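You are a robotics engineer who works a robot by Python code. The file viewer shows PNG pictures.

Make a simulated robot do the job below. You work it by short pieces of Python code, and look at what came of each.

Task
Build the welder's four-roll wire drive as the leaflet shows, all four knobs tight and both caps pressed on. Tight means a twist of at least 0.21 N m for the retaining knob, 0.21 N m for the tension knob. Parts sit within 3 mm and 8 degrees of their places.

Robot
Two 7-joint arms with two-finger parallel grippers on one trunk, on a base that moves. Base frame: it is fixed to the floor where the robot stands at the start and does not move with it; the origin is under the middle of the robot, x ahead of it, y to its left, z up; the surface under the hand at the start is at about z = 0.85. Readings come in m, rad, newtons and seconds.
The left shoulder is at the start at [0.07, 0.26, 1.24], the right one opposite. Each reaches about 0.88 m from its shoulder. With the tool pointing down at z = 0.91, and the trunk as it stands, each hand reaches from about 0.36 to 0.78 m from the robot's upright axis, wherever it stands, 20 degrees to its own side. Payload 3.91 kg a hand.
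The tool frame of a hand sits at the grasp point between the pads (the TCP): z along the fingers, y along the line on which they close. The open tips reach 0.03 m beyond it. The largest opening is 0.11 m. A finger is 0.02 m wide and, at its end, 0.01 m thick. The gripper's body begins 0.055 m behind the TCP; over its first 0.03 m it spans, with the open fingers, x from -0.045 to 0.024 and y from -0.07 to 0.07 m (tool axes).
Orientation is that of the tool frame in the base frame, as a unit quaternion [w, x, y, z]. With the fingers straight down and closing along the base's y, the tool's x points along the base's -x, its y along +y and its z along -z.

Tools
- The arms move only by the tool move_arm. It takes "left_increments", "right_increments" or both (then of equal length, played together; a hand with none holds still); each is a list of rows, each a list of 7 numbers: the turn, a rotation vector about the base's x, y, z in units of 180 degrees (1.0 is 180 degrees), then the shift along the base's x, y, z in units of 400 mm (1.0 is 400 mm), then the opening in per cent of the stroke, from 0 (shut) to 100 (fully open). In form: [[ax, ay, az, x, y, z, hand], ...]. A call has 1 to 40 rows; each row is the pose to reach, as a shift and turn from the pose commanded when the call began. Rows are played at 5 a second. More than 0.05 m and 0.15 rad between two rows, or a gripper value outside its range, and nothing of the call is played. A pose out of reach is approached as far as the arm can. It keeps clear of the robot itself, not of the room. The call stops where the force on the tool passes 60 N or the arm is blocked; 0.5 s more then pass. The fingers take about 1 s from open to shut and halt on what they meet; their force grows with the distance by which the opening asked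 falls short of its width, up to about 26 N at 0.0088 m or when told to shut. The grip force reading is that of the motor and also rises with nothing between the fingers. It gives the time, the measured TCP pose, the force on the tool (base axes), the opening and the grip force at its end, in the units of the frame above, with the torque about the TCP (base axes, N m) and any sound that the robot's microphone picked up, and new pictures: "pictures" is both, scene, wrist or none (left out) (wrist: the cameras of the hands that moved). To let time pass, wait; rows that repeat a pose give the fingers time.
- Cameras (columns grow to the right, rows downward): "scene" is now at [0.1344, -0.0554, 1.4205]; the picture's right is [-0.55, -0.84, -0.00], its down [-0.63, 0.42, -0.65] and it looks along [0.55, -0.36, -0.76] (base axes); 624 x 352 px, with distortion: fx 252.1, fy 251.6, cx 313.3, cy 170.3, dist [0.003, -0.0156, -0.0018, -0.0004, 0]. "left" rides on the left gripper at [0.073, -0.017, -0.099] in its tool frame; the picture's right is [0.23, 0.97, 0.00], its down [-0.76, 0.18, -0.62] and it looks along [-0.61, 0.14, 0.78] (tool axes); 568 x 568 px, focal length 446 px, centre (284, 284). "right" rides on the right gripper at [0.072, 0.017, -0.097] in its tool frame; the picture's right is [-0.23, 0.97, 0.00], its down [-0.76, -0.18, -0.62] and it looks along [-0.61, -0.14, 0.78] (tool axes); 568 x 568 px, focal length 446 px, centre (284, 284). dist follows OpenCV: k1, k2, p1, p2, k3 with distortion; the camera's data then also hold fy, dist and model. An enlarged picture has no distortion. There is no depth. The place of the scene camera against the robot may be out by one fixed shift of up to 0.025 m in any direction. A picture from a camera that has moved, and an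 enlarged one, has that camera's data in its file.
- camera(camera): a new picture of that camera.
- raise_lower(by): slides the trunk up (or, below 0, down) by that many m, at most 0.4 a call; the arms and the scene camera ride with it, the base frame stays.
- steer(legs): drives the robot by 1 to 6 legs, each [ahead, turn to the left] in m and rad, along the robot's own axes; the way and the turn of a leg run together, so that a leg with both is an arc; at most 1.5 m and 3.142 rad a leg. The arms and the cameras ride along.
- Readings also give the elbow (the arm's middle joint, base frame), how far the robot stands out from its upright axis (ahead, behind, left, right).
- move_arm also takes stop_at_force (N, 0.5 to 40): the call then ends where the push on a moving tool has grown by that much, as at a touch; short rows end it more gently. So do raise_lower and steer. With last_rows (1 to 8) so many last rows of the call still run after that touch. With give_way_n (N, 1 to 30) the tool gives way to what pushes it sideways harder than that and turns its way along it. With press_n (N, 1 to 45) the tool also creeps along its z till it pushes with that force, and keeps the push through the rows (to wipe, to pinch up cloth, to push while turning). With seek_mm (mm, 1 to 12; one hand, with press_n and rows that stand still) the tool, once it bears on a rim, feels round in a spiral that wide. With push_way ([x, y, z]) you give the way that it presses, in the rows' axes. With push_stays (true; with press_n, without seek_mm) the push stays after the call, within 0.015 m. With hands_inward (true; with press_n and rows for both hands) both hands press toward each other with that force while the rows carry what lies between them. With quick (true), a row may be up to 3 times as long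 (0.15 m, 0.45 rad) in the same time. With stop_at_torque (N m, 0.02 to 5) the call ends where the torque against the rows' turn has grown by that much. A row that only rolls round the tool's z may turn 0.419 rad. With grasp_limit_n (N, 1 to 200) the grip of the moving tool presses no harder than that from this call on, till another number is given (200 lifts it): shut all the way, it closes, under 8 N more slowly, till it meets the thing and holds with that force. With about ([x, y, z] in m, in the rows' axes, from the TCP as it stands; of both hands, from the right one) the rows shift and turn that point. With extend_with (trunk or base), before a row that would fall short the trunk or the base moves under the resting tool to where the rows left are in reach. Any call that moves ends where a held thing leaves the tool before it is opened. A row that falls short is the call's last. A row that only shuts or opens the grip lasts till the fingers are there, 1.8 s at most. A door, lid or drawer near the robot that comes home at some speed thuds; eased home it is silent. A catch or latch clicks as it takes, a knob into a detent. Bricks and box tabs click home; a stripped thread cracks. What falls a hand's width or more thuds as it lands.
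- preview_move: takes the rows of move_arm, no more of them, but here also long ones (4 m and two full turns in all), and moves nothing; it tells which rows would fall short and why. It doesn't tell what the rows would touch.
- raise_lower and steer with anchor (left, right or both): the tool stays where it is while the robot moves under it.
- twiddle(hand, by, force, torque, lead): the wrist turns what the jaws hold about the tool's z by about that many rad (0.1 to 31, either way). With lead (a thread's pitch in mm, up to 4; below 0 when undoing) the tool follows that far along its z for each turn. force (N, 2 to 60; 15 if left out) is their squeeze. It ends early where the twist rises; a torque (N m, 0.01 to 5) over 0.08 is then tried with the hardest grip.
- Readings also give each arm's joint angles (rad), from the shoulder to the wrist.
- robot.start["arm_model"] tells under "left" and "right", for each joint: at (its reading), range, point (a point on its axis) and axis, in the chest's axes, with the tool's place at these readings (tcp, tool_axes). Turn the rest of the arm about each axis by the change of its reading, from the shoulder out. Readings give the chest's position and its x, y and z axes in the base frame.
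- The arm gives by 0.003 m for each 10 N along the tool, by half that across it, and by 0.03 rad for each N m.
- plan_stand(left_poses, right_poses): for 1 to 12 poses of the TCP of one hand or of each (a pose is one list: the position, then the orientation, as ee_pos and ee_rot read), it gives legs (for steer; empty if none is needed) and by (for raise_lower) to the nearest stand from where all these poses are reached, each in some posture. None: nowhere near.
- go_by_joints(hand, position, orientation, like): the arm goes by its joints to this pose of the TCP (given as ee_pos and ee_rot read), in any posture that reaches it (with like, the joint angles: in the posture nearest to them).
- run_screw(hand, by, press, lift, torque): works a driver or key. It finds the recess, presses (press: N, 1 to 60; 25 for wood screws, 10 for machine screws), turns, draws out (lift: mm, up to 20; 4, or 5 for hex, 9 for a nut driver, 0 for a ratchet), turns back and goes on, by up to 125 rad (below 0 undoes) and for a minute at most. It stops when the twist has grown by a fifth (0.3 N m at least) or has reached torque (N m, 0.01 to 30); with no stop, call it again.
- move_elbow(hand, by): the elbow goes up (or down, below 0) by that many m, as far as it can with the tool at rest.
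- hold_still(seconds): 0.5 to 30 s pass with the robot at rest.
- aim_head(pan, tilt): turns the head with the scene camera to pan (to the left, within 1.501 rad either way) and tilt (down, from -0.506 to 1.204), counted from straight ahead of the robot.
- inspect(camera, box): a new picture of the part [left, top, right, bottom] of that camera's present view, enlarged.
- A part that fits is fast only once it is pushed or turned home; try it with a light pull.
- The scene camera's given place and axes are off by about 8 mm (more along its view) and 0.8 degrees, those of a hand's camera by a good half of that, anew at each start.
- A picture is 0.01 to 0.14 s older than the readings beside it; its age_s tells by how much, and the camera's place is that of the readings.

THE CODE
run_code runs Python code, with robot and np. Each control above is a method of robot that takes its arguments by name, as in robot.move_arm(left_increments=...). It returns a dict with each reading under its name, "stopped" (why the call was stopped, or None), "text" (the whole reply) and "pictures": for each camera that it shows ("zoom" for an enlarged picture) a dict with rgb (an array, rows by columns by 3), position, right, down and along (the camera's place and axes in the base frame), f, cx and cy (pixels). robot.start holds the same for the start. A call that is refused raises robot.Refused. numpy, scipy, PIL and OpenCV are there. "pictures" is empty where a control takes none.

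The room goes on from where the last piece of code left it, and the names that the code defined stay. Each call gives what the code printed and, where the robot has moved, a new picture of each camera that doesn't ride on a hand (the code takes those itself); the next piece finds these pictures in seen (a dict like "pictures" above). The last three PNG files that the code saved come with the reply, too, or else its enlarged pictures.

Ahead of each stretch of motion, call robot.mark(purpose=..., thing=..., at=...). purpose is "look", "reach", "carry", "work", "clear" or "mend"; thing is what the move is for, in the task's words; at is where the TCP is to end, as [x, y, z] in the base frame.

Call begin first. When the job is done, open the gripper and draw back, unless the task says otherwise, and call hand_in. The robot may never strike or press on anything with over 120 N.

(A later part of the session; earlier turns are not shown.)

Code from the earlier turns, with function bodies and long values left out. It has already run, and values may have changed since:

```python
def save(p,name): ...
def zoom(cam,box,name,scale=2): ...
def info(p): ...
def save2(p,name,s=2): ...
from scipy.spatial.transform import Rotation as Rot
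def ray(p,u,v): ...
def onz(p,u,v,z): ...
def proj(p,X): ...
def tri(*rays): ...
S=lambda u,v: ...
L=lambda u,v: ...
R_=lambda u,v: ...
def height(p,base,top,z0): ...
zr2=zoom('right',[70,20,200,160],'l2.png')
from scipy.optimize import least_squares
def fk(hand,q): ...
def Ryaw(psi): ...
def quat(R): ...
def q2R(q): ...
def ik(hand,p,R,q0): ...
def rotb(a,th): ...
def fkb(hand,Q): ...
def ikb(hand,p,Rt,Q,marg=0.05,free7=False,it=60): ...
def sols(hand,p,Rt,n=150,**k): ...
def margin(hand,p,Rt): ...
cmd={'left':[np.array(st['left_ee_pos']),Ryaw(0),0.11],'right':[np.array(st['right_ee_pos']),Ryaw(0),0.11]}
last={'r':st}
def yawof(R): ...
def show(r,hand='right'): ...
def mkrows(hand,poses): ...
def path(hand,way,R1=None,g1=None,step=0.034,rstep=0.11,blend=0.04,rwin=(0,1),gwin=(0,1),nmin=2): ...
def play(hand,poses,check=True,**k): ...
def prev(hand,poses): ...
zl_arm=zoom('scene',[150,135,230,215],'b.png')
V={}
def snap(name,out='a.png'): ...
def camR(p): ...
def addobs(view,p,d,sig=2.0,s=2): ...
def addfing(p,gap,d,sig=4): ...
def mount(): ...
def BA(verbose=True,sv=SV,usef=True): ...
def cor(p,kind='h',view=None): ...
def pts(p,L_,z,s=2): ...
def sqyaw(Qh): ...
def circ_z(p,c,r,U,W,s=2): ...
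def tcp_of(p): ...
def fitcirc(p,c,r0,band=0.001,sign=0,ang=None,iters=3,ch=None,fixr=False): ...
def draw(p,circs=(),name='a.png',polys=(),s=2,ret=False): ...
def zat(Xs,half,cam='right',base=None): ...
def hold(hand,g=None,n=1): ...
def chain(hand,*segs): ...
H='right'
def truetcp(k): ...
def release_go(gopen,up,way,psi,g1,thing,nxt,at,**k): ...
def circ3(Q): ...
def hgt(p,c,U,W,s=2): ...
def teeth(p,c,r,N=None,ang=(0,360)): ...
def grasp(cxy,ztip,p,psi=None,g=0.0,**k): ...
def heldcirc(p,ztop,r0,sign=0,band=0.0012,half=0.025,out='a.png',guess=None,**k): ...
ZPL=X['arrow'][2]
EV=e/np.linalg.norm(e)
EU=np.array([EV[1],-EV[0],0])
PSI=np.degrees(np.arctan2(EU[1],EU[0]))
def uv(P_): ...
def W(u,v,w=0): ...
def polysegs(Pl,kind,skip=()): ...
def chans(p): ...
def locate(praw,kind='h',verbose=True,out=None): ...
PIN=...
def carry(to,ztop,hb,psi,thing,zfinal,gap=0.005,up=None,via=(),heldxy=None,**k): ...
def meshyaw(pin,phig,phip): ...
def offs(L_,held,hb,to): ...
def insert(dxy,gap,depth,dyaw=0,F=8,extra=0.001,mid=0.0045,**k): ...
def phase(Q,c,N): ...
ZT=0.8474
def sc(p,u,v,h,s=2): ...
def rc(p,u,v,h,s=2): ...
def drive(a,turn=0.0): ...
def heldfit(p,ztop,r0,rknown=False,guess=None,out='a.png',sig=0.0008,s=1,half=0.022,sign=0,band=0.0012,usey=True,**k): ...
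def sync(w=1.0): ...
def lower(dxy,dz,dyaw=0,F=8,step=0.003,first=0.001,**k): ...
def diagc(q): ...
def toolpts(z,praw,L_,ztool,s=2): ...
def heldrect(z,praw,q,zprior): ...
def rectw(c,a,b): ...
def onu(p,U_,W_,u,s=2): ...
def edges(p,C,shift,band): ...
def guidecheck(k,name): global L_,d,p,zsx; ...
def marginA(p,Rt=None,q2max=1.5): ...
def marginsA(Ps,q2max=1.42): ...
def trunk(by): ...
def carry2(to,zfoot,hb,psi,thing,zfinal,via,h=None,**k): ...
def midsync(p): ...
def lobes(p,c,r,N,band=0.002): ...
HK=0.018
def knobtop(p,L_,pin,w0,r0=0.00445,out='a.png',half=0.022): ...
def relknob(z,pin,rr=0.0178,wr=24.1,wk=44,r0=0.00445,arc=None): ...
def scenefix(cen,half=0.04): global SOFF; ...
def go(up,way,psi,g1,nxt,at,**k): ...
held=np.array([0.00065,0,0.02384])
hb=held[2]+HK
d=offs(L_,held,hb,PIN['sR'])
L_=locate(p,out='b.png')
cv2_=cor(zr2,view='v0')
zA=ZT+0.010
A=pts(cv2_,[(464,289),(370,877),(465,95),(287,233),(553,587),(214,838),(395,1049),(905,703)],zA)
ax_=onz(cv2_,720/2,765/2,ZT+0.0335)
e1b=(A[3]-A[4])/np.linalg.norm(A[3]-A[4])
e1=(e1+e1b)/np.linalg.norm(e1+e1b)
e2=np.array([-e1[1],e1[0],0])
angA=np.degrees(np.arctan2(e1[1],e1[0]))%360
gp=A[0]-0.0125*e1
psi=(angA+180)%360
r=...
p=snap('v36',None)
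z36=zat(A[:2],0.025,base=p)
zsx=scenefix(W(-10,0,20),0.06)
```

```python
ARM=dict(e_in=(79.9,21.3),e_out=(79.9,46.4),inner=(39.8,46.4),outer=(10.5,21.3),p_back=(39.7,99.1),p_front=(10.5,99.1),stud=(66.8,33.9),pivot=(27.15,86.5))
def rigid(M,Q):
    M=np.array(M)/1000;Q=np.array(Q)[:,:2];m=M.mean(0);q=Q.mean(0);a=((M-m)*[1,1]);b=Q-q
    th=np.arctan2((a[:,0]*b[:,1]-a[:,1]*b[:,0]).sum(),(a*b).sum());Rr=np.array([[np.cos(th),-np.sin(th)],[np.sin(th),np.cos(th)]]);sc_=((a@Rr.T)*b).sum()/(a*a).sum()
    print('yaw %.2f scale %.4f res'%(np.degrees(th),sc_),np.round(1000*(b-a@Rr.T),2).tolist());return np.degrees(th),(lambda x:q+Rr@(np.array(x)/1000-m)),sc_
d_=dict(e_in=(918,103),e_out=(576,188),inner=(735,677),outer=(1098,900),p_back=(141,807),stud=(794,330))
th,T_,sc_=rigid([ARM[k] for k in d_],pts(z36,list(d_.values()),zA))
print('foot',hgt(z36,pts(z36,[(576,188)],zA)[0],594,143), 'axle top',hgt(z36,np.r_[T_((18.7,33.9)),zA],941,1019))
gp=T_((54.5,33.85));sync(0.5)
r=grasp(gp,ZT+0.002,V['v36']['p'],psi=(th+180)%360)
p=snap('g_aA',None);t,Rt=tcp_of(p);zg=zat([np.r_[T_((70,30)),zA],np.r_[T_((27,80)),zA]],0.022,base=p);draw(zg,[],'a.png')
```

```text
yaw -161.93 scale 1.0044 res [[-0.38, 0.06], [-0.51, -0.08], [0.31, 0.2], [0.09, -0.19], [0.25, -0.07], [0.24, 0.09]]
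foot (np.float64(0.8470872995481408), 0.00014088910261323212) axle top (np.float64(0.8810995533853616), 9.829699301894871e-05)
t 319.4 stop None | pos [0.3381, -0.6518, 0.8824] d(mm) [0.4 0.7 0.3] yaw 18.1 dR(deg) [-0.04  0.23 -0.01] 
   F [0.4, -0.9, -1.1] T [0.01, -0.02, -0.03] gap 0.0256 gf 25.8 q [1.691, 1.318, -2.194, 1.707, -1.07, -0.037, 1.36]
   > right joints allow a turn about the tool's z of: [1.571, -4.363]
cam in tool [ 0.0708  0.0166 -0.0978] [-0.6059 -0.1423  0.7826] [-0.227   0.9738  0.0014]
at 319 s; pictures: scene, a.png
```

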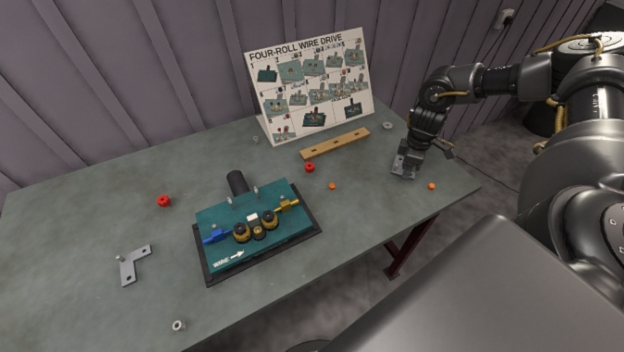

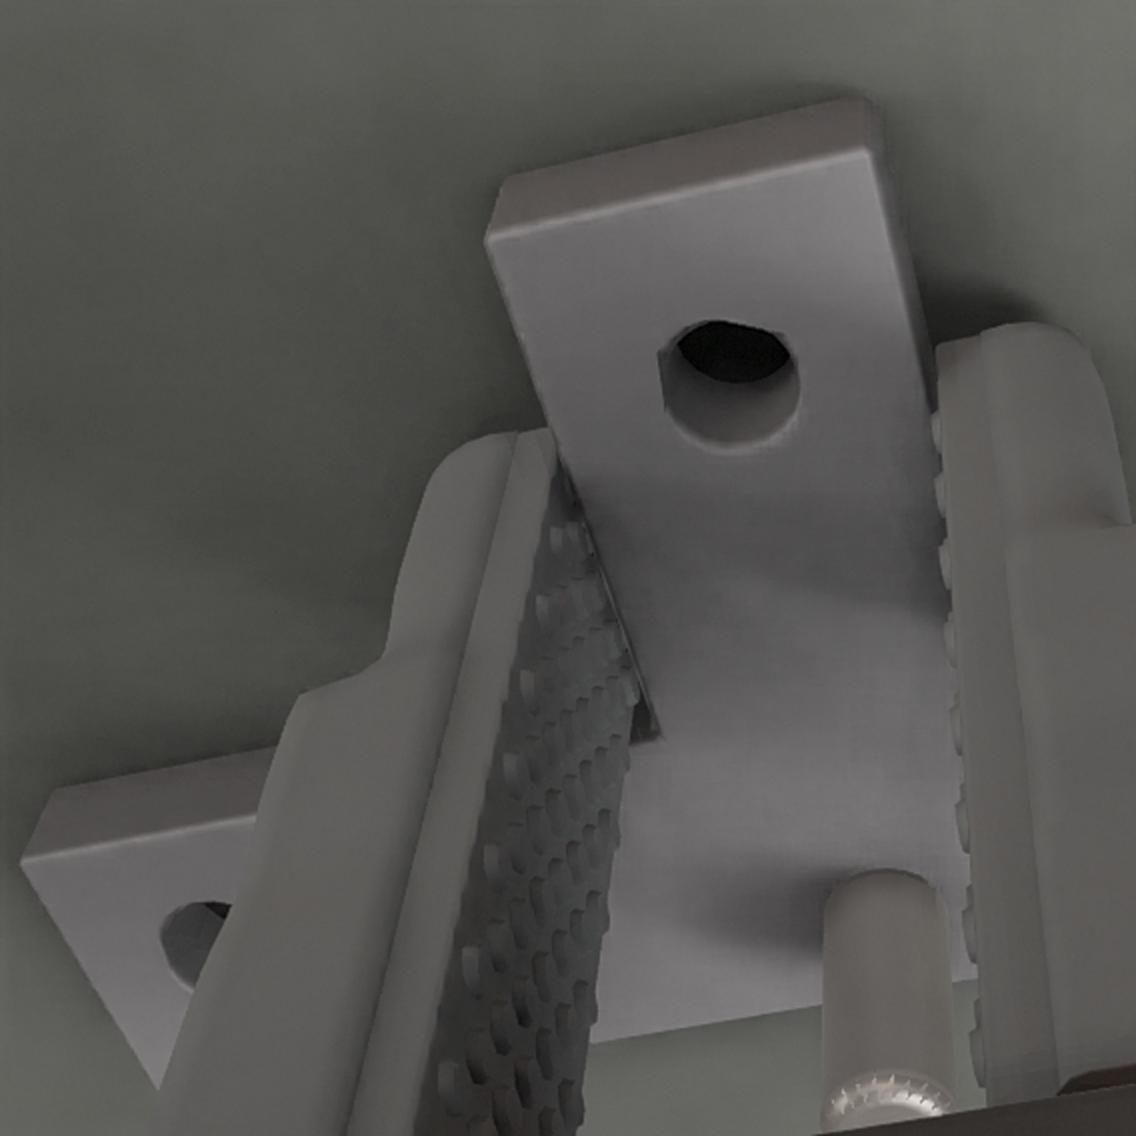

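```python
def armpose(z,praw,d_,zprior,mirror=1,verbose=True):
    """6-dof pose of the arm's top face in the tool frame"""
    t,Rt=tcp_of(praw);M=np.array([[ARM[k][0]-54.5,mirror*(ARM[k][1]-33.85),0] for k in d_])/1000;UV=np.array(list(d_.values()))/2
    Rb=np.diag([1.,-1,-1])
    def Pt(x,M): return (Rot.from_rotvec(x[:3]).as_matrix()@Rb@M.T).T+x[3:]
    def f(x): return np.r_[((proj(z,t+Pt(x,M)@Rt.T)-UV)/1.2).ravel(),x[:2]/0.02,x[4]/0.0002,(x[5]-zprior)/0.001]
    s=least_squares(f,[0,0,0,0,0,zprior],x_scale=1e-3);x=s.x
    if verbose: print('arm in tool: rot',np.degrees(x[:3]).round(2),'t',(1000*x[3:]).round(2),'res',s.fun[:2*len(M)].round(1))
    return lambda u,v,w=0:Pt(x,np.array([[u-54.5,mirror*(v-33.85),w]])/1000)[0]
dA=dict(e_in=(871,151),e_out=(485,239),inner=(664,738),p_back=(20,863),stud=(731,385))
zpr=(t[2]+last['r']['right_ee_pos'][2])/2-zA
AP=armpose(zg,p,dA,zpr);print(AP(66.8,33.9),AP(27.15,86.5))
midsync(p);held=AP(66.8,33.9,-10);hb=held[2];box_raw=zg['raw']
r=carry2(PIN['tL'],PIN['tL'][2]+0.006,hb,180+PSI,'left pressure arm',ZPL,[0.935,[0.43,-0.48,0.995],[0.52,-0.32,1.015],1.017],rstep=0.125,rwin=(0.1,0.85))
p=snap('v37',None);L_=locate(p,out='b.png')
t,Rt=tcp_of(p);zg=zat([t+Rt@AP(70,30),t+Rt@AP(27,80)],0.022,base=p)
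draw(zg,[(t+Rt@AP(66.8,33.9),0.0045),(t+Rt@AP(27.15,86.5),0.0053)],'a.png',polys=[[t+Rt@AP(*ARM[k]) for k in('e_in','e_out','inner','p_back','p_front','outer')]])
```

```text
arm in tool: rot [-0.11 -1.03 -0.56] t [ 1.15  0.37 25.35] res [-0.6  0.6  0.6  0.9 -0.4 -0.  -0.3 -0.2 -0.7 -1.1]
[0.0134 0.0002 0.0256] [-0.0267 -0.052   0.025 ]
31 rows; preview: every row is in reach
t 326.1 stop None | pos [0.5938, -0.2085, 0.992] d(mm) [ 0.5  0.2 -0.5] yaw 159.3 dR(deg) [-0.06 -0.34 -0.18] 
   F [0.2, 0.1, -0.7] T [-0.03, 0.0, -0.02] gap 0.0255 gf 26.1 q [1.813, 0.143, -1.997, 1.669, -1.159, 0.197, 0.044]
   > right joints allow a turn about the tool's z of: [2.967, -3.142]
cam in tool [ 0.072   0.0181 -0.0972] [-0.6075 -0.1418  0.7817] [-0.2278  0.9737 -0.0004]
locate rot [ 0.04 -0.15 -0.02] shift [-0.63  1.45 -0.48] sd [0.21 0.21 0.18] n 136 med|r| 0.12 ['arrow', 'plate0', 'plate2', 'plate3']
at 326 s; pictures: scene, b.png, a.png
```

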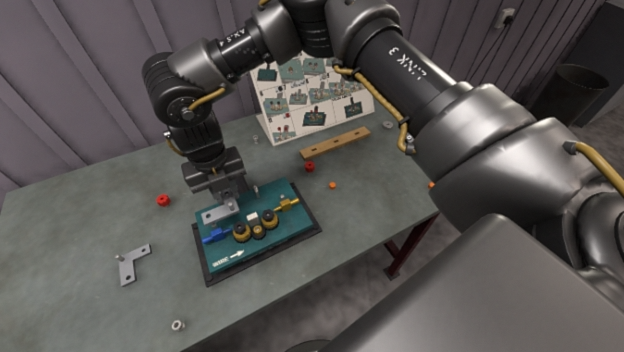

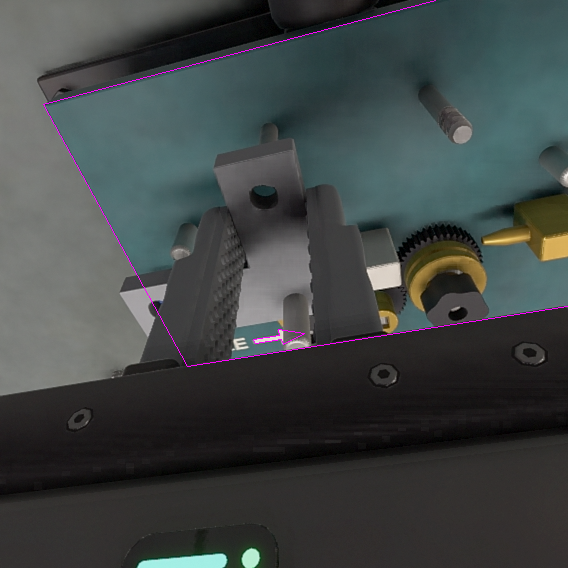

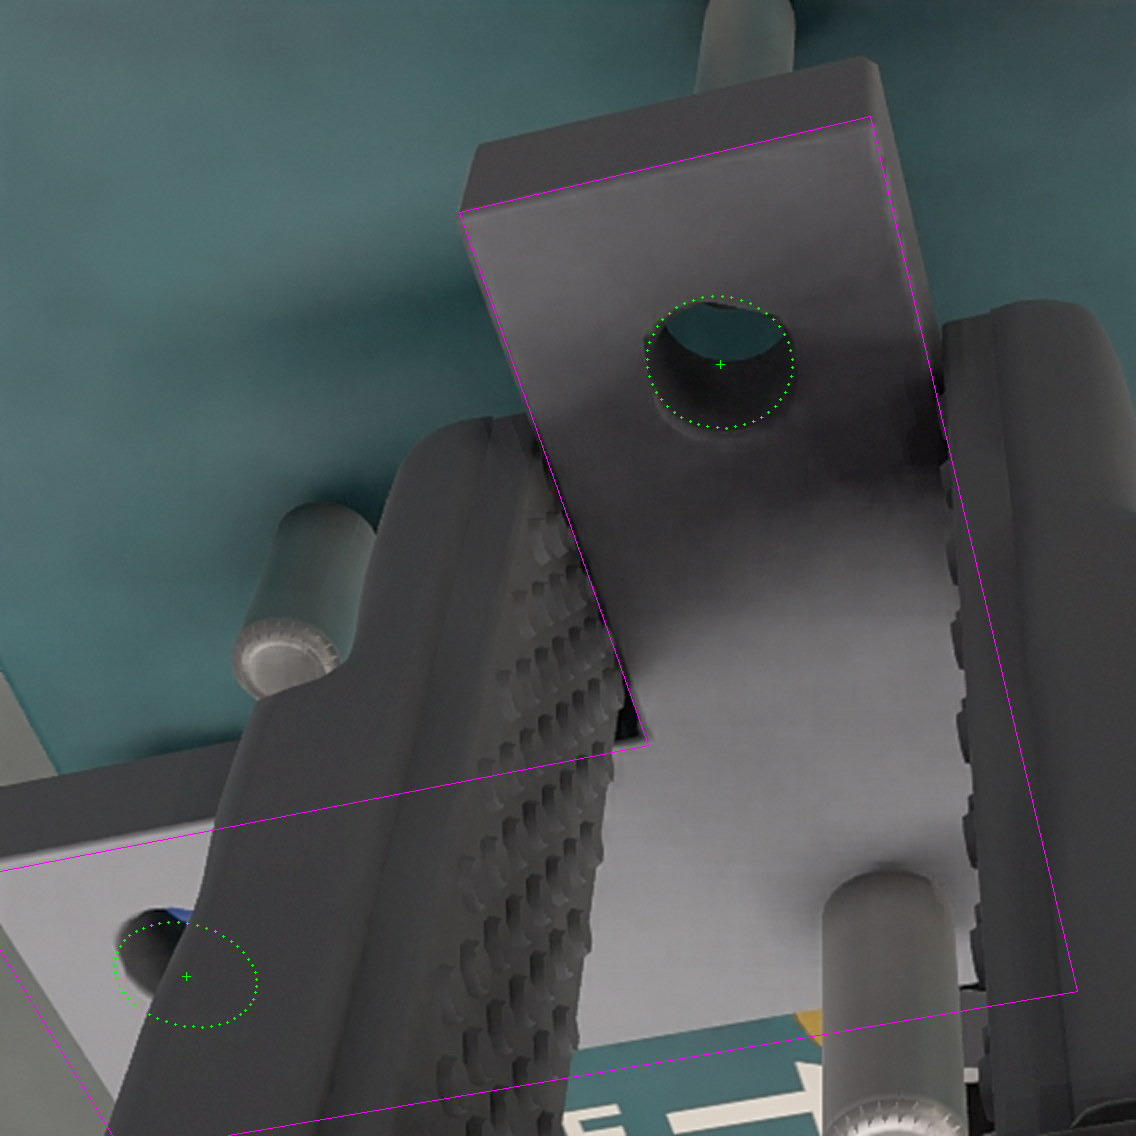

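```python
def armpose(z,praw,d_,lines,zprior,mirror=1):
    t,Rt=tcp_of(praw);loc=lambda u,v,w=0:np.array([u-54.5,mirror*(v-33.85),w])/1000
    M=np.array([loc(*ARM[k]) for k in d_]);UV=np.array(list(d_.values()))/2;Rb=np.diag([1.,-1,-1])
    def Pt(x,M): return (Rot.from_rotvec(x[:3]).as_matrix()@Rb@M.T).T+x[3:]
    def f(x):
        out=list(((proj(z,t+Pt(x,M)@Rt.T)-UV)/1.2).ravel())
        for (ka,kb),ps_ in lines.items():
            a,b=proj(z,t+Pt(x,np.array([loc(*ARM[ka]),loc(*ARM[kb])]))@Rt.T);n=np.array([b[1]-a[1],a[0]-b[0]]);n/=np.linalg.norm(n)
            out+=[(np.array(q)/2-a)@n/1.2 for q in ps_]
        return np.r_[out,x[:2]/0.03,x[4]/0.0002,(x[5]-zprior)/0.001]
    s=least_squares(f,[0,0,0,0,0,zprior],x_scale=1e-3);x=s.x
    print('arm in tool: rot',np.degrees(x[:3]).round(2),'t',(1000*x[3:]).round(2),'res',s.fun[:-4].round(1))
    return lambda u,v,w=0:Pt(x,loc(u,v,w)[None])[0]
AP0=armpose(cor(box_raw),V['g_aA']['p'],dA,{('outer','p_front'):[(592,1044),(821,1005),(972,981)],('p_back','p_front'):[(160,1088)]},zpr)
AP=armpose(zg,p,dict(e_in=(871,119),e_out=(461,214),inner=(649,741),stud=(720,368)),{('outer','p_front'):[(573,1051),(797,1012),(960,988)],('inner','p_back'):[(0,862),(215,821)],('p_back','p_front'):[(0,925),(113,1096)]},zpr)
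zt2=L_['fix'](zat([PIN['tR']],0.012,base=p));cs,rs,qs=fitcirc(zt2,PIN['tR'],0.003,band=0.001,sign=1);print('tR',uv(cs),rs,qs)
zf=L_['fix'](zg);print('pL',uv(pts(zf,[(284,668)],PIN['pL'][2])[0]),'tL foot',uv(pts(zf,[(704,20),(795,20)],ZPL+0.006).mean(0)))
for k,m in(('tL',(66.8,33.9)),('pL',(27.15,86.5))): print(k,'hole foot',uv(L_['t']+L_['R']@AP(*m,-10)),'pin',uv(PIN[k]))
zsx=scenefix(W(40,60,45),0.055);draw(zsx,[(L_['t']+L_['R']@AP(27.15,86.5),0.0053),(PIN['pL'],0.0035)],'a.png',polys=[[L_['t']+L_['R']@AP(*ARM[k]) for k in('e_in','e_out','inner','p_back','p_front','outer')]])
```

```text
arm in tool: rot [-0.18 -0.69 -0.62] t [ 1.2   0.43 25.35] res [-0.8  0.7  0.4  1.1 -0.3 -0.5  0.2 -0.6 -0.8 -1.1 -0.3 -0.3  0.4  0.7]
arm in tool: rot [-0.08  1.66 -0.56] t [ 0.97  0.33 26.16] res [-0.3  1.4 -1.   1.6  0.5 -2.7  0.  -1.5 -1.1 -1.3  0.4  0.4  0.7 -0.2  0.9]
tR [ 66.88 -33.1   47.9 ] 0.002930988763794133 1.0
pL [27.18 86.71 21.6 ] tL foot [68.78 33.51  6.  ]
tL hole foot [67.3  33.73 52.19] pin [66.8 33.9 47.9]
pL hole foot [27.4  86.12 50.78] pin [27.15 86.5  21.6 ]
scene edges 312 offset [ 1.4 -2.  -3.3]
at 326 s; pictures: a.png
```

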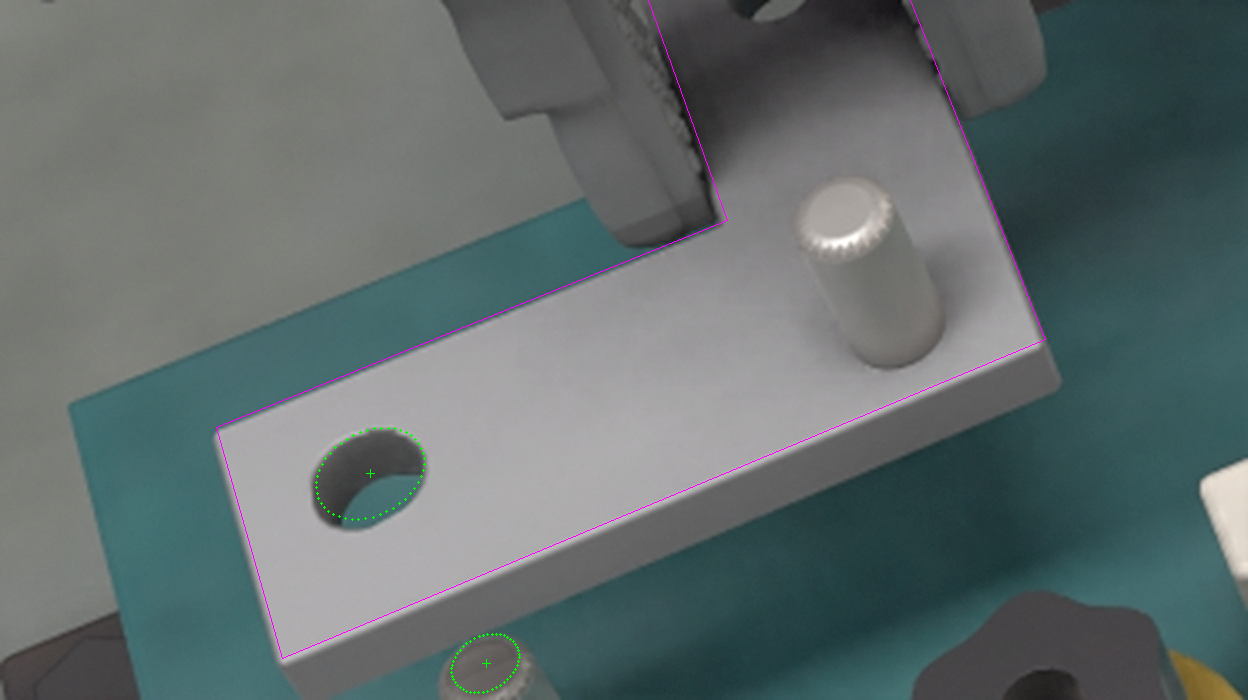

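```python
def armdown(AP,L_,side,dud,frac=0.85,F=7):
    Pw=lambda *m:L_['t']+L_['R']@AP(*m)
    eu=Pw(66.8,33.9)-Pw(26.8,33.9);eu/=np.linalg.norm(eu);ev=(Pw(26.8,73.9)-Pw(26.8,33.9))*side;ev/=np.linalg.norm(ev)
    Ra=np.c_[eu,ev,np.cross(eu,ev)];rv=Rot.from_matrix(np.c_[EU,EV,[0,0,1]]@Ra.T).as_rotvec()*[frac,frac,1];print('turn',np.degrees(rv).round(2))
    D=Rot.from_rotvec(rv).as_matrix();hf=Pw(66.8,33.9,-10);cmd[H][0]=L_['t'].copy();c0,Rc,g=cmd[H]
    base=hf+D@(c0-hf)+(dud[0]*EU+dud[1]*EV)/1000;w=(hf[2]-ZPL)*1000;ws=[w-1,w-2]
    while ws[-1]>-1+1e-6:
        x=ws[-1];ws.append(max(-1,x-(1.7 if(45.5<x or 19.5<x<25.5 or x<3.5) else min(4.5,x-(24 if x>25.5 else 2)))))
    return play(H,[(base+[0,0,(x-w)/1000],D@Rc,g) for x in ws],stop_at_force=F)
r=armdown(AP,L_,1,(-0.4,0.55))
p=snap('v38',None);L_=locate(p,out='b.png')
for k,m in(('tL',(66.8,33.9)),('pL',(27.15,86.5))): print(k,'hole foot',uv(L_['t']+L_['R']@AP(*m,-10)),'pin',uv(PIN[k]))
zsx=scenefix(W(40,60,15),0.055);draw(zsx,[],'a.png',polys=[[W(*ARM[k],10) for k in('e_in','e_out','inner','p_back','p_front','outer')]])
```

```text
turn [ 0.59  1.67 -0.3 ]
t 330.4 stop None | pos [0.5946, -0.2096, 0.9401] d(mm) [ 0.5 -1.   2. ] yaw 159.2 dR(deg) [-0.06 -0.01  0.1 ] 
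   F [0.1, -0.5, -1.8] T [-0.05, -0.01, -0.03] gap 0.0255 gf 26.4 q [1.712, 0.117, -2.051, 1.585, -1.108, 0.162, -0.007]
   > right joints allow a turn about the tool's z of: [3.142, -3.142]
cam in tool [ 0.0713  0.0158 -0.0966] [-0.6058 -0.1414  0.783 ] [-0.2278  0.9737 -0.0005]
locate rot [-0.01 -0.03 -0.04] shift [-0.54  1.13  0.9 ] sd [0.17 0.54 0.63] n 79 med|r| 0.05 ['plate2', 'plate3']
tL hole foot [66.56 34.64  0.55] pin [66.8 33.9 47.9]
pL hole foot [26.67 87.06  0.33] pin [27.15 86.5  21.6 ]
scene edges 312 offset [ 1.3 -3.  -3.2]
at 330 s; pictures: scene, b.png, a.png
```

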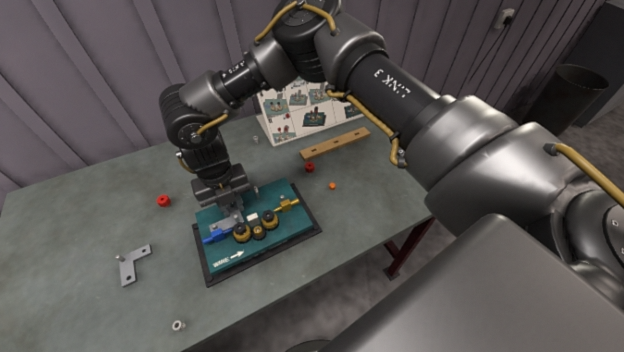

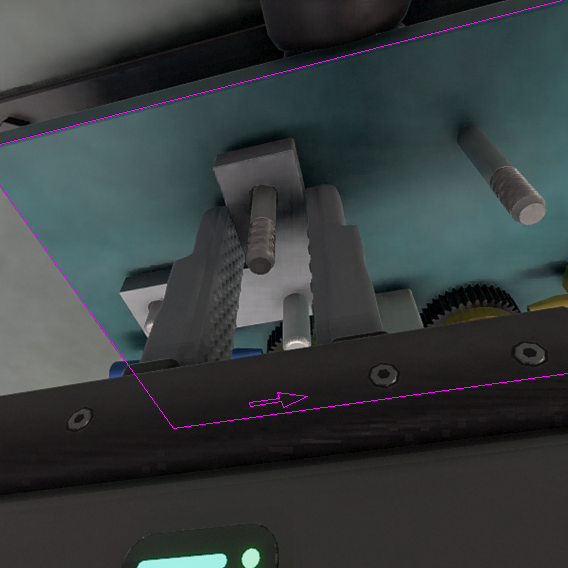

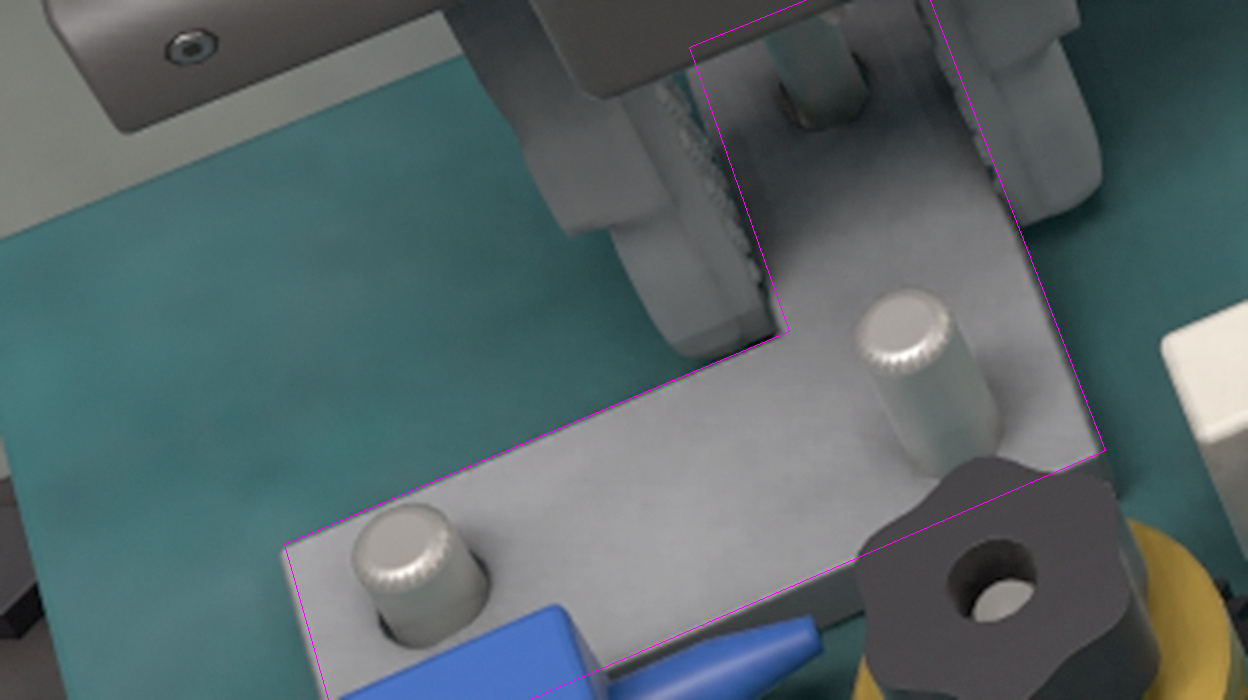

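```python
cB=cor(zl_arm,'s');dB=dict(stud=(608,396),pivot=(467,549),inner=(519,443),e_in=(653,359),e_out=(650,417),p_back=(508,573),p_front=(408,595))
MIR=lambda k:(ARM[k][0],-ARM[k][1])
th,T_,sc_=rigid([MIR(k) for k in dB],pts(cB,list(dB.values()),zA));gp=T_((54.5,-33.85));psi=(th+180)%360;print(gp,psi)
cmd[H][0]=np.array(last['r']['right_ee_pos']);c0=cmd[H][0].copy()
robot.mark(purpose='clear',thing='left pressure arm',at=[c0[0],c0[1],1.0])
r=play(H,chain(H,lambda:hold(H,0.036),lambda:path(H,[[c0[0],c0[1],1.0]],R1=Ryaw(159.3),step=0.03)))
robot.mark(purpose='reach',thing='right pressure arm',at=[*gp,0.883])
r=drive(0.012,np.radians(17.5));sync(0.7)
ps=path(H,[[*gp,0.985],[*gp,0.925]],R1=Ryaw(psi),g1=0.04,step=0.034,rstep=0.135,rwin=(0,0.9))
if 'every row' in prev(H,ps)['text']:
    r=play(H,ps);p=snap('v39',None)
    z39=zat([np.r_[T_(MIR('stud')),zA],np.r_[T_(MIR('pivot')),zA]],0.025,base=p);draw(z39,[],'a.png',polys=[[np.r_[T_(MIR(k)),zA] for k in('e_in','e_out','inner','p_back','p_front','outer')]])
```

```text
yaw -108.13 scale 1.0024 res [[0.24, 0.29], [0.5, 0.26], [0.08, 0.47], [-0.01, -0.41], [-0.43, -0.29], [-0.05, -0.26], [-0.32, -0.07]]
[0.7068 0.0095] 71.8701642710071
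t 331.8 stop None | pos [0.5926, -0.2098, 1.0002] d(mm) [-2.  -0.2  0.2] yaw 159.3 dR(deg) [-0.2  -0.43 -0.03] 
   F [0.4, -0.3, -0.2] T [0.01, -0.01, 0.01] gap 0.0365 gf 0.1 q [1.82, 0.145, -1.983, 1.674, -1.173, 0.202, 0.045]
   > right joints allow a turn about the tool's z of: [2.967, -3.316]
t 333.8 stop None | pos [0.6474, -0.0601, 1.0004] d(mm) [2.3 0.2 1.3] yaw 176.3 dR(deg) [ 0.1  -0.35 -0.12] 
   F [-0.2, 0.5, 0.0] T [0.01, 0.04, -0.02] gap 0.0365 gf 0.0 q [1.82, 0.145, -1.984, 1.67, -1.173, 0.204, 0.042]
chest [ 0.1247 -0.0018  1.2655] heading 17.154134199554004 [0.1275, -0.0009, 0.037]
19 rows; preview: every row is in reach
t 338.1 stop None | pos [0.7045, 0.0097, 0.9257] d(mm) [-2.3  0.2  0.7] yaw 71.9 dR(deg) [-0.11  0.35 -0.01] 
   F [-0.4, 0.4, 0.1] T [0.01, -0.02, 0.02] gap 0.0401 gf 0.0 q [1.606, -0.115, -1.997, 1.068, -1.21, 0.237, 1.567]
   > right joints allow a turn about the tool's z of: [1.571, -4.887]
cam in tool [ 0.0705  0.0158 -0.0965] [-0.6061 -0.1419  0.7827] [-0.2267  0.974   0.0011]
at 338 s; pictures: scene, a.png
```

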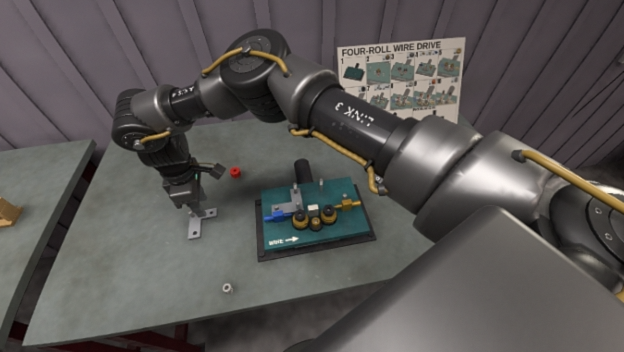

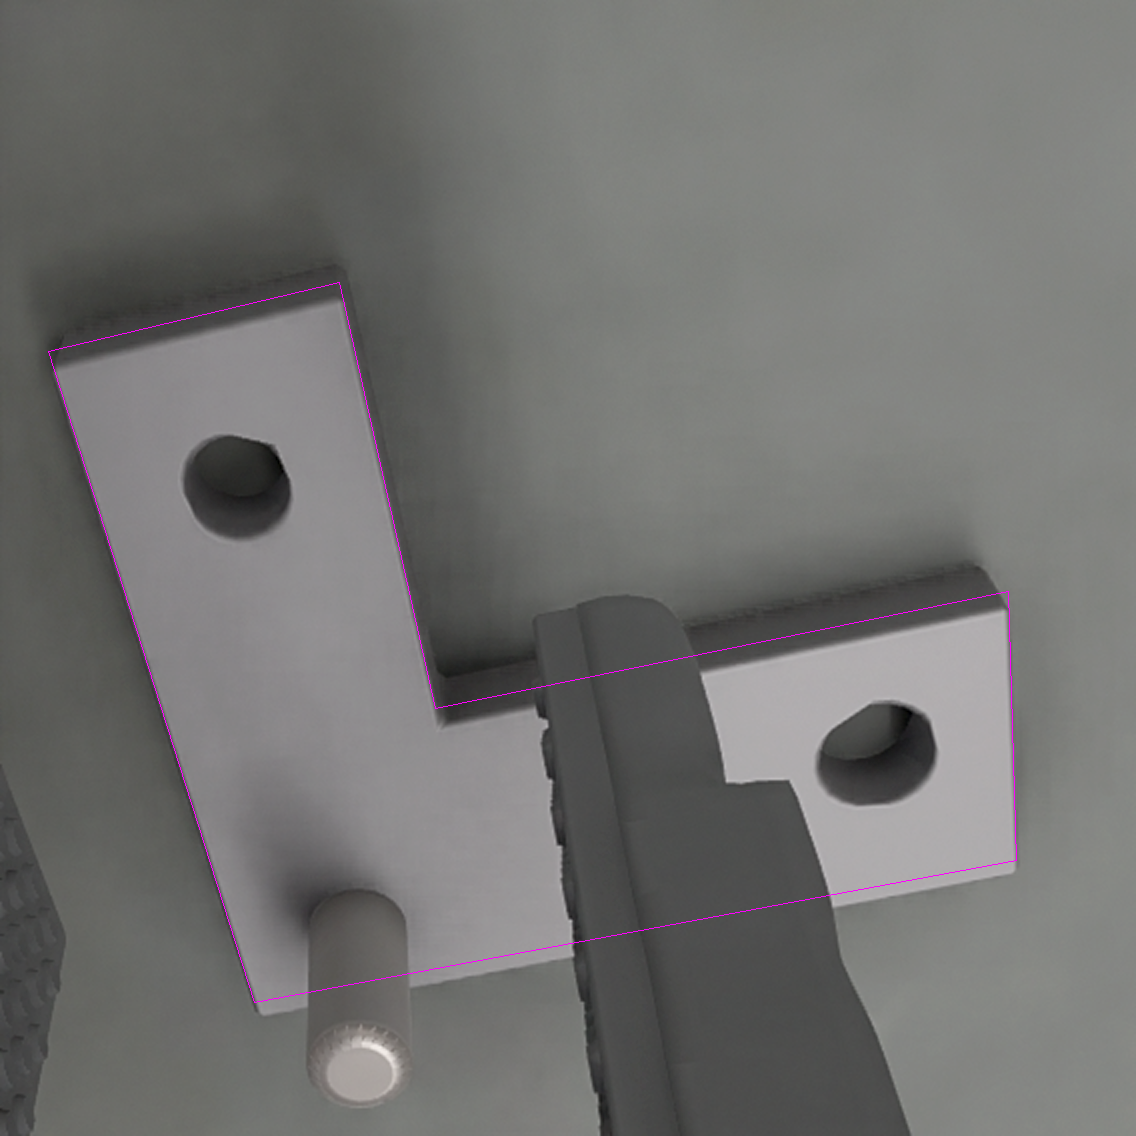

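```python
dB=dict(e_in=(54,368),e_out=(342,298),inner=(442,726),p_back=(1007,607),p_front=(1016,870),outer=(261,1015),stud=(237,487),pivot=(877,754))
th,T_,sc_=rigid([MIR(k) for k in dB],pts(z39,list(dB.values()),zA))
gp=T_((53,-33.85));sync(0.5)
r=grasp(gp,ZT+0.0018,V['v39']['p'],psi=(th+180)%360)
p=snap('g_aB',None);t,Rt=tcp_of(p);zpr=(t[2]+last['r']['right_ee_pos'][2])/2-zA;midsync(p)
held=Rt.T@(np.r_[T_(MIR('stud')),ZT]-t);held[1]=0;hb=zpr+0.01;print(held,hb)
r=carry2(PIN['tR'],PIN['tR'][2]+0.007,hb,180+PSI,'right pressure arm',ZPL,[1.0,1.02],rstep=0.125,rwin=(0.2,0.85),blend=0.05)
p=snap('v40',None);L_=locate(p,out='b.png')
t,Rt=tcp_of(p);zg=zat([t+Rt@np.array([0.017,0,zpr]),t+Rt@np.array([-0.026,0.05,zpr])],0.024,base=p);draw(zg,[],'a.png')
```

```text
yaw -107.94 scale 0.9983 res [[-0.23, -0.16], [-0.11, -0.29], [-0.11, 0.4], [0.19, -0.01], [0.11, -0.3], [-0.15, 0.1], [0.17, 0.22], [0.12, 0.04]]
t 339.4 stop None | pos [0.7074, 0.0126, 0.8823] d(mm) [-1.   1.  -0.1] yaw 71.9 dR(deg) [ 0.07 -0.09 -0.19] 
   F [0.5, -0.2, 0.5] T [0.03, -0.02, 0.02] gap 0.0254 gf 25.9 q [1.524, -0.147, -2.037, 0.974, -1.159, 0.209, 1.527]
   > right joints allow a turn about the tool's z of: [1.745, -4.887]
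cam in tool [ 0.0714  0.015  -0.0964] [-0.606  -0.1423  0.7825] [-0.2281  0.9736  0.0004]
[0.0139 0.     0.0336] 0.03426132753109467
23 rows; preview: every row is in reach
t 344.2 stop None | pos [0.5698, -0.2735, 0.9933] d(mm) [ 0.9 -1.3  1.1] yaw 159.5 dR(deg) [-0.07  0.25  0.04] 
   F [0.7, -0.5, -1.1] T [-0.02, -0.02, 0.01] gap 0.0253 gf 26.1 q [1.918, 0.714, -2.143, 2.168, -1.147, 0.037, 0.206]
   > right joints allow a turn about the tool's z of: [2.793, -3.142]
cam in tool [ 0.0719  0.0154 -0.0971] [-0.6079 -0.1429  0.7811] [-0.228   0.9737  0.0007]
locate rot [-0.03 -0.17 -0.03] shift [-0.34  0.49  0.43] sd [0.15 0.19 0.15] n 143 med|r| 0.11 ['plate0', 'plate1', 'plate2', 'plate3']
at 344 s; pictures: scene, b.png, a.png
```

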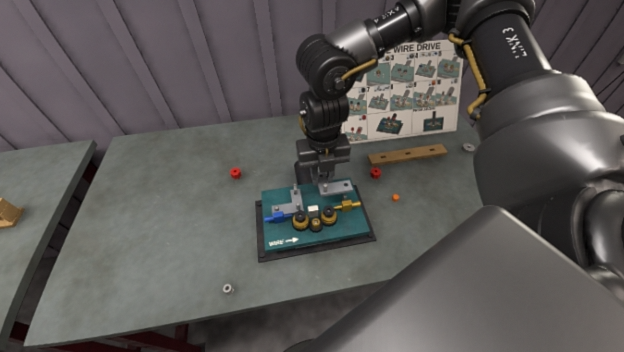

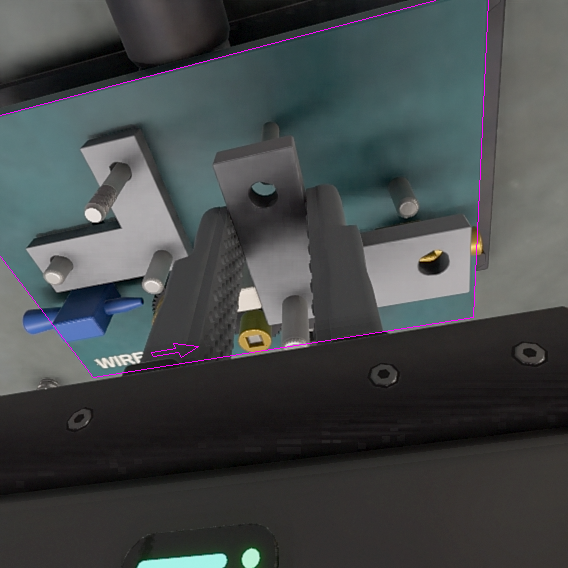

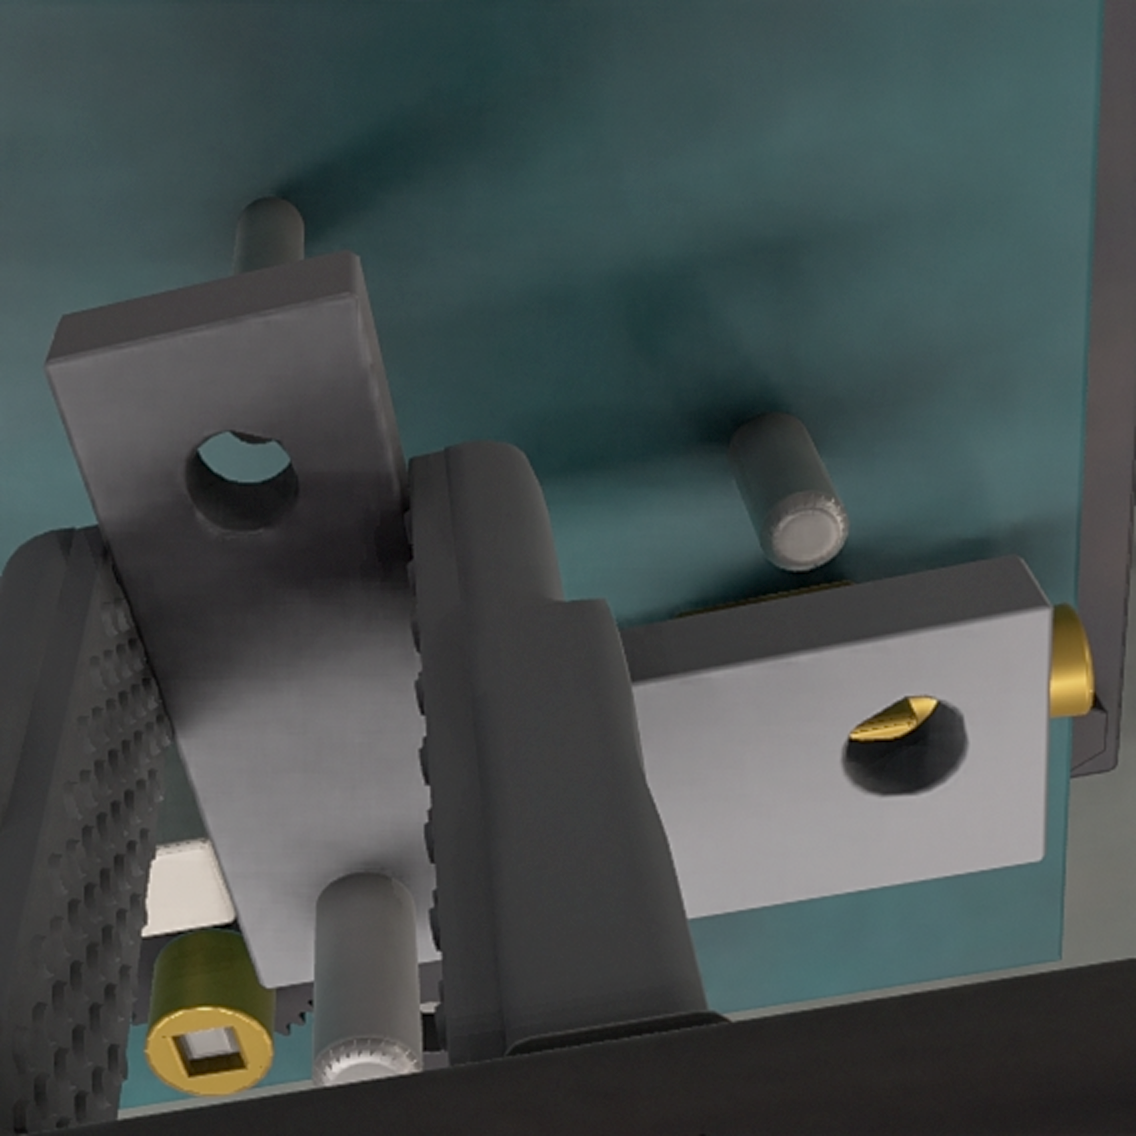

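```python
AP=armpose(zg,p,dict(e_in=(46,365),e_out=(358,292),p_back=(1051,606),p_front=(1045,859),outer=(265,989),stud=(243,481),pivot=(905,746)),{('inner','p_back'):[(635,683)],('outer','p_front'):[(690,918)]},zpr+0.001,mirror=-1)
zf=L_['fix'](zg);print('pR',uv(pts(zf,[(808,537)],PIN['pR'][2])[0]),'tR v',uv(pts(zf,[(236,236),(304,230)],ZPL+0.001).mean(0)))
zt2=L_['fix'](zat([PIN['tL'],W(18.7,33.9,33.7)],0.01,base=p));cs,rs,qs=fitcirc(zt2,PIN['tL'],0.003,band=0.001,sign=1);print('tL',uv(cs),rs,qs)
ca,ra,qa=fitcirc(zt2,W(18.7,33.9,33.7),0.0033,band=0.001,sign=1);print('axle L',uv(ca),ra,qa);draw(zt2,[(cs,rs),(ca,ra)],'a.png',s=1)
for k,m in(('tR',(66.8,33.9)),('pR',(27.15,86.5))): print(k,'hole foot',uv(L_['t']+L_['R']@AP(*m,-10)),'pin',uv(PIN[k]))
```

```text
arm in tool: rot [-0.05 -0.59 -0.08] t [ 2.2   0.36 24.98] res [ 0.2 -0.1 -1.   1.4 -0.  -0.6 -0.4  0.5 -0.5 -0.  -0.3 -0.7  0.3  0.2 -0.7  0.2]
pR [ 26.31 -86.8   21.6 ] tR v [ 66.37 -33.77   1.  ]
tL [66.4  33.79 47.9 ] 0.002972097294552488 1.0
axle L [18.71 34.31 33.7 ] 0.003997616094435497 0.4777777777777778
tR hole foot [ 68.68 -33.98  54.95] pin [ 66.8 -33.9  47.9]
pR hole foot [ 29.07 -86.6   55.57] pin [ 27.15 -86.55  21.6 ]
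at 344 s; pictures: a.png
```

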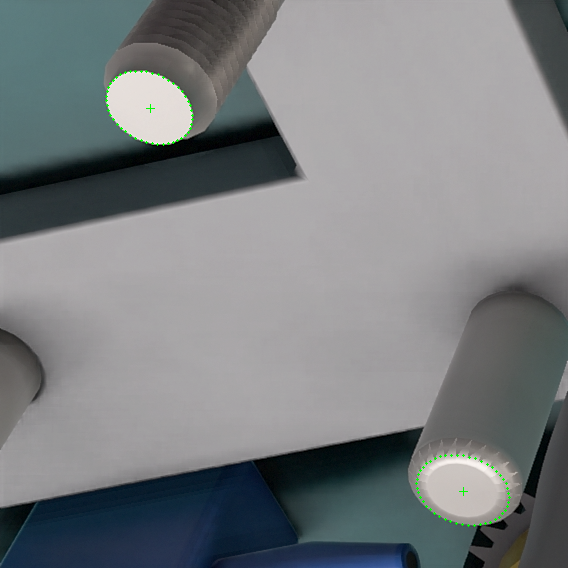

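```python
r=armdown(AP,L_,-1,(-2.3,0.0),frac=0.3)
p=snap('v41',None);L_=locate(p)
for k,m in(('tR',(66.8,33.9)),('pR',(27.15,86.5))): print(k,'hole foot',uv(L_['t']+L_['R']@AP(*m,-10)),'pin',uv(PIN[k]))
zsx=scenefix(W(40,-60,15),0.055);draw(zsx,[],'a.png',polys=[[W(*MIR(k),10) for k in('e_in','e_out','inner','p_back','p_front','outer')]])
```

```text
turn [-0.04 -0.21 -0.03]
t 348.7 stop None | pos [0.5677, -0.2716, 0.9377] d(mm) [-0.4 -0.1  0.6] yaw 159.3 dR(deg) [-0.1   0.12 -0.15] 
   F [0.5, 2.4, 1.6] T [0.09, 0.04, -0.04] gap 0.0253 gf 26.5 q [1.766, 0.709, -2.147, 2.119, -1.108, -0.099, 0.169]
   > right joints allow a turn about the tool's z of: [2.793, -3.142]
cam in tool [ 0.073   0.0191 -0.0978] [-0.6067 -0.145   0.7816] [-0.2274  0.9738  0.0042]
locate rot [ 0.04 -0.01 -0.03] shift [-0.77  2.29 -0.58] sd [0.3  0.32 0.71] n 65 med|r| 0.03 ['plate1', 'plate2']
tR hole foot [ 65.99 -34.7   -0.72] pin [ 66.8 -33.9  47.9]
pR hole foot [ 26.19 -87.19  -0.52] pin [ 27.15 -86.55  21.6 ]
scene edges 296 offset [-3.1  0.2 -1.8]
at 349 s; pictures: scene, a.png
```

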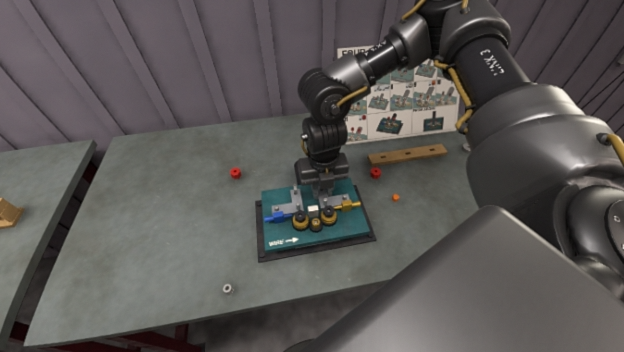

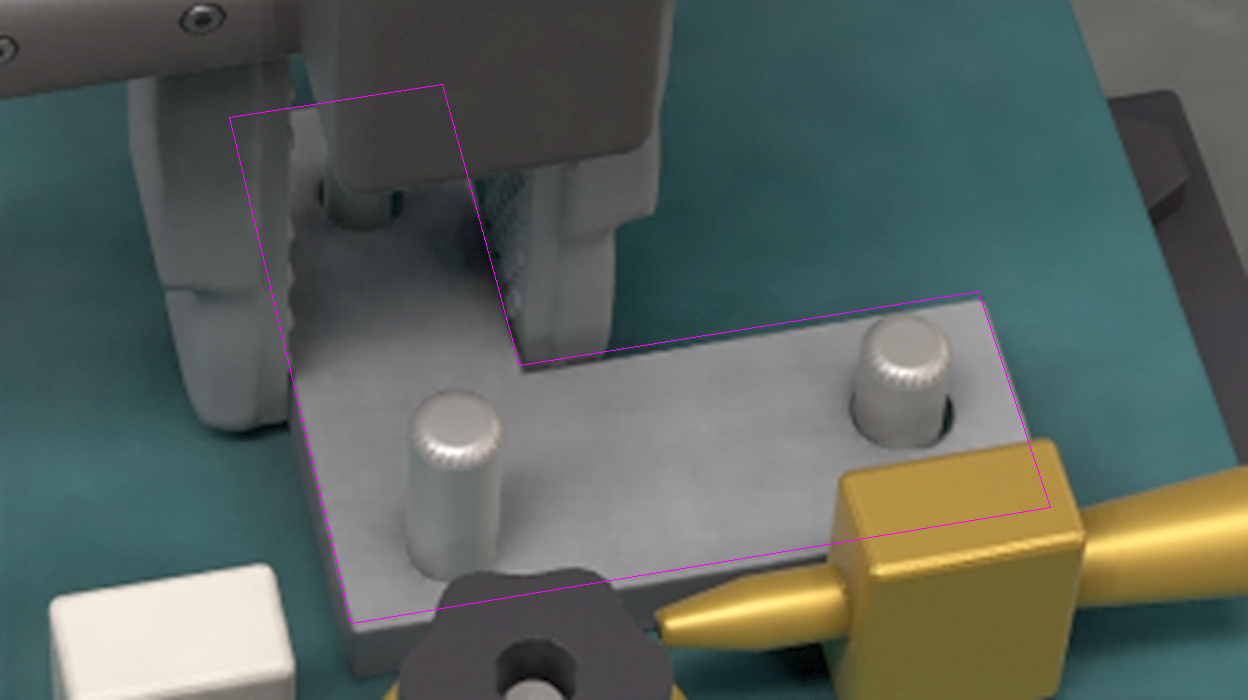

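```python
cmd[H][0]=np.array(last['r']['right_ee_pos'])
HP=0.013;q2=np.array([0.4995,-0.8125,ZT+HP]);psi=100;tx=Ryaw(psi)[:,0];gp=q2+0.004*tx
r=release_go(0.035,1.012,[[0.55,-0.45,1.005],[0.505,-0.79,0.95],[*gp[:2],0.922]],psi,0.052,'right pressure arm','pressure roll',[*gp[:2],0.883])
if r:
    p=snap('v42',None);z42=zat(q2,0.03,base=p);draw(z42,[(q2,0.005)],'a.png',s=1)
    zsx=scenefix(W(30,0,15),0.09);draw(zsx,[(W(18.7,33.9,33.7),0.0033),(W(18.7,-33.9,33.7),0.0033)],'b.png')
```

```text
t 349.6 stop None | pos [0.5662, -0.2726, 0.9354] d(mm) [-1.5 -1.  -2.3] yaw 159.3 dR(deg) [-0.1   0.12 -0.15] 
   F [-1.0, -0.3, 0.5] T [0.02, 0.01, -0.01] gap 0.0354 gf 0.1 q [1.765, 0.709, -2.147, 2.122, -1.108, -0.103, 0.171]
   > right joints allow a turn about the tool's z of: [2.793, -3.142]
21 rows; preview: every row is in reach
t 354.2 stop None | pos [0.4996, -0.8171, 0.9218] d(mm) [-0.6 -0.7 -0.2] yaw 100.0 dR(deg) [ 0.41 -0.05 -0.02] 
   F [-0.1, 0.0, 0.1] T [0.0, -0.01, -0.02] gap 0.0522 gf 0.1 q [1.485, 1.148, -2.375, 0.422, -1.073, 0.766, -0.651]
   > right joints allow a turn about the tool's z of: [3.665, -2.443]
cam in tool [ 0.0708  0.0157 -0.097 ] [-0.6072 -0.1386  0.7824] [-0.2239  0.9746 -0.001 ]
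scene edges 333 offset [-2.7  0.9 -2.9]
at 354 s; pictures: scene, a.png, b.png
```

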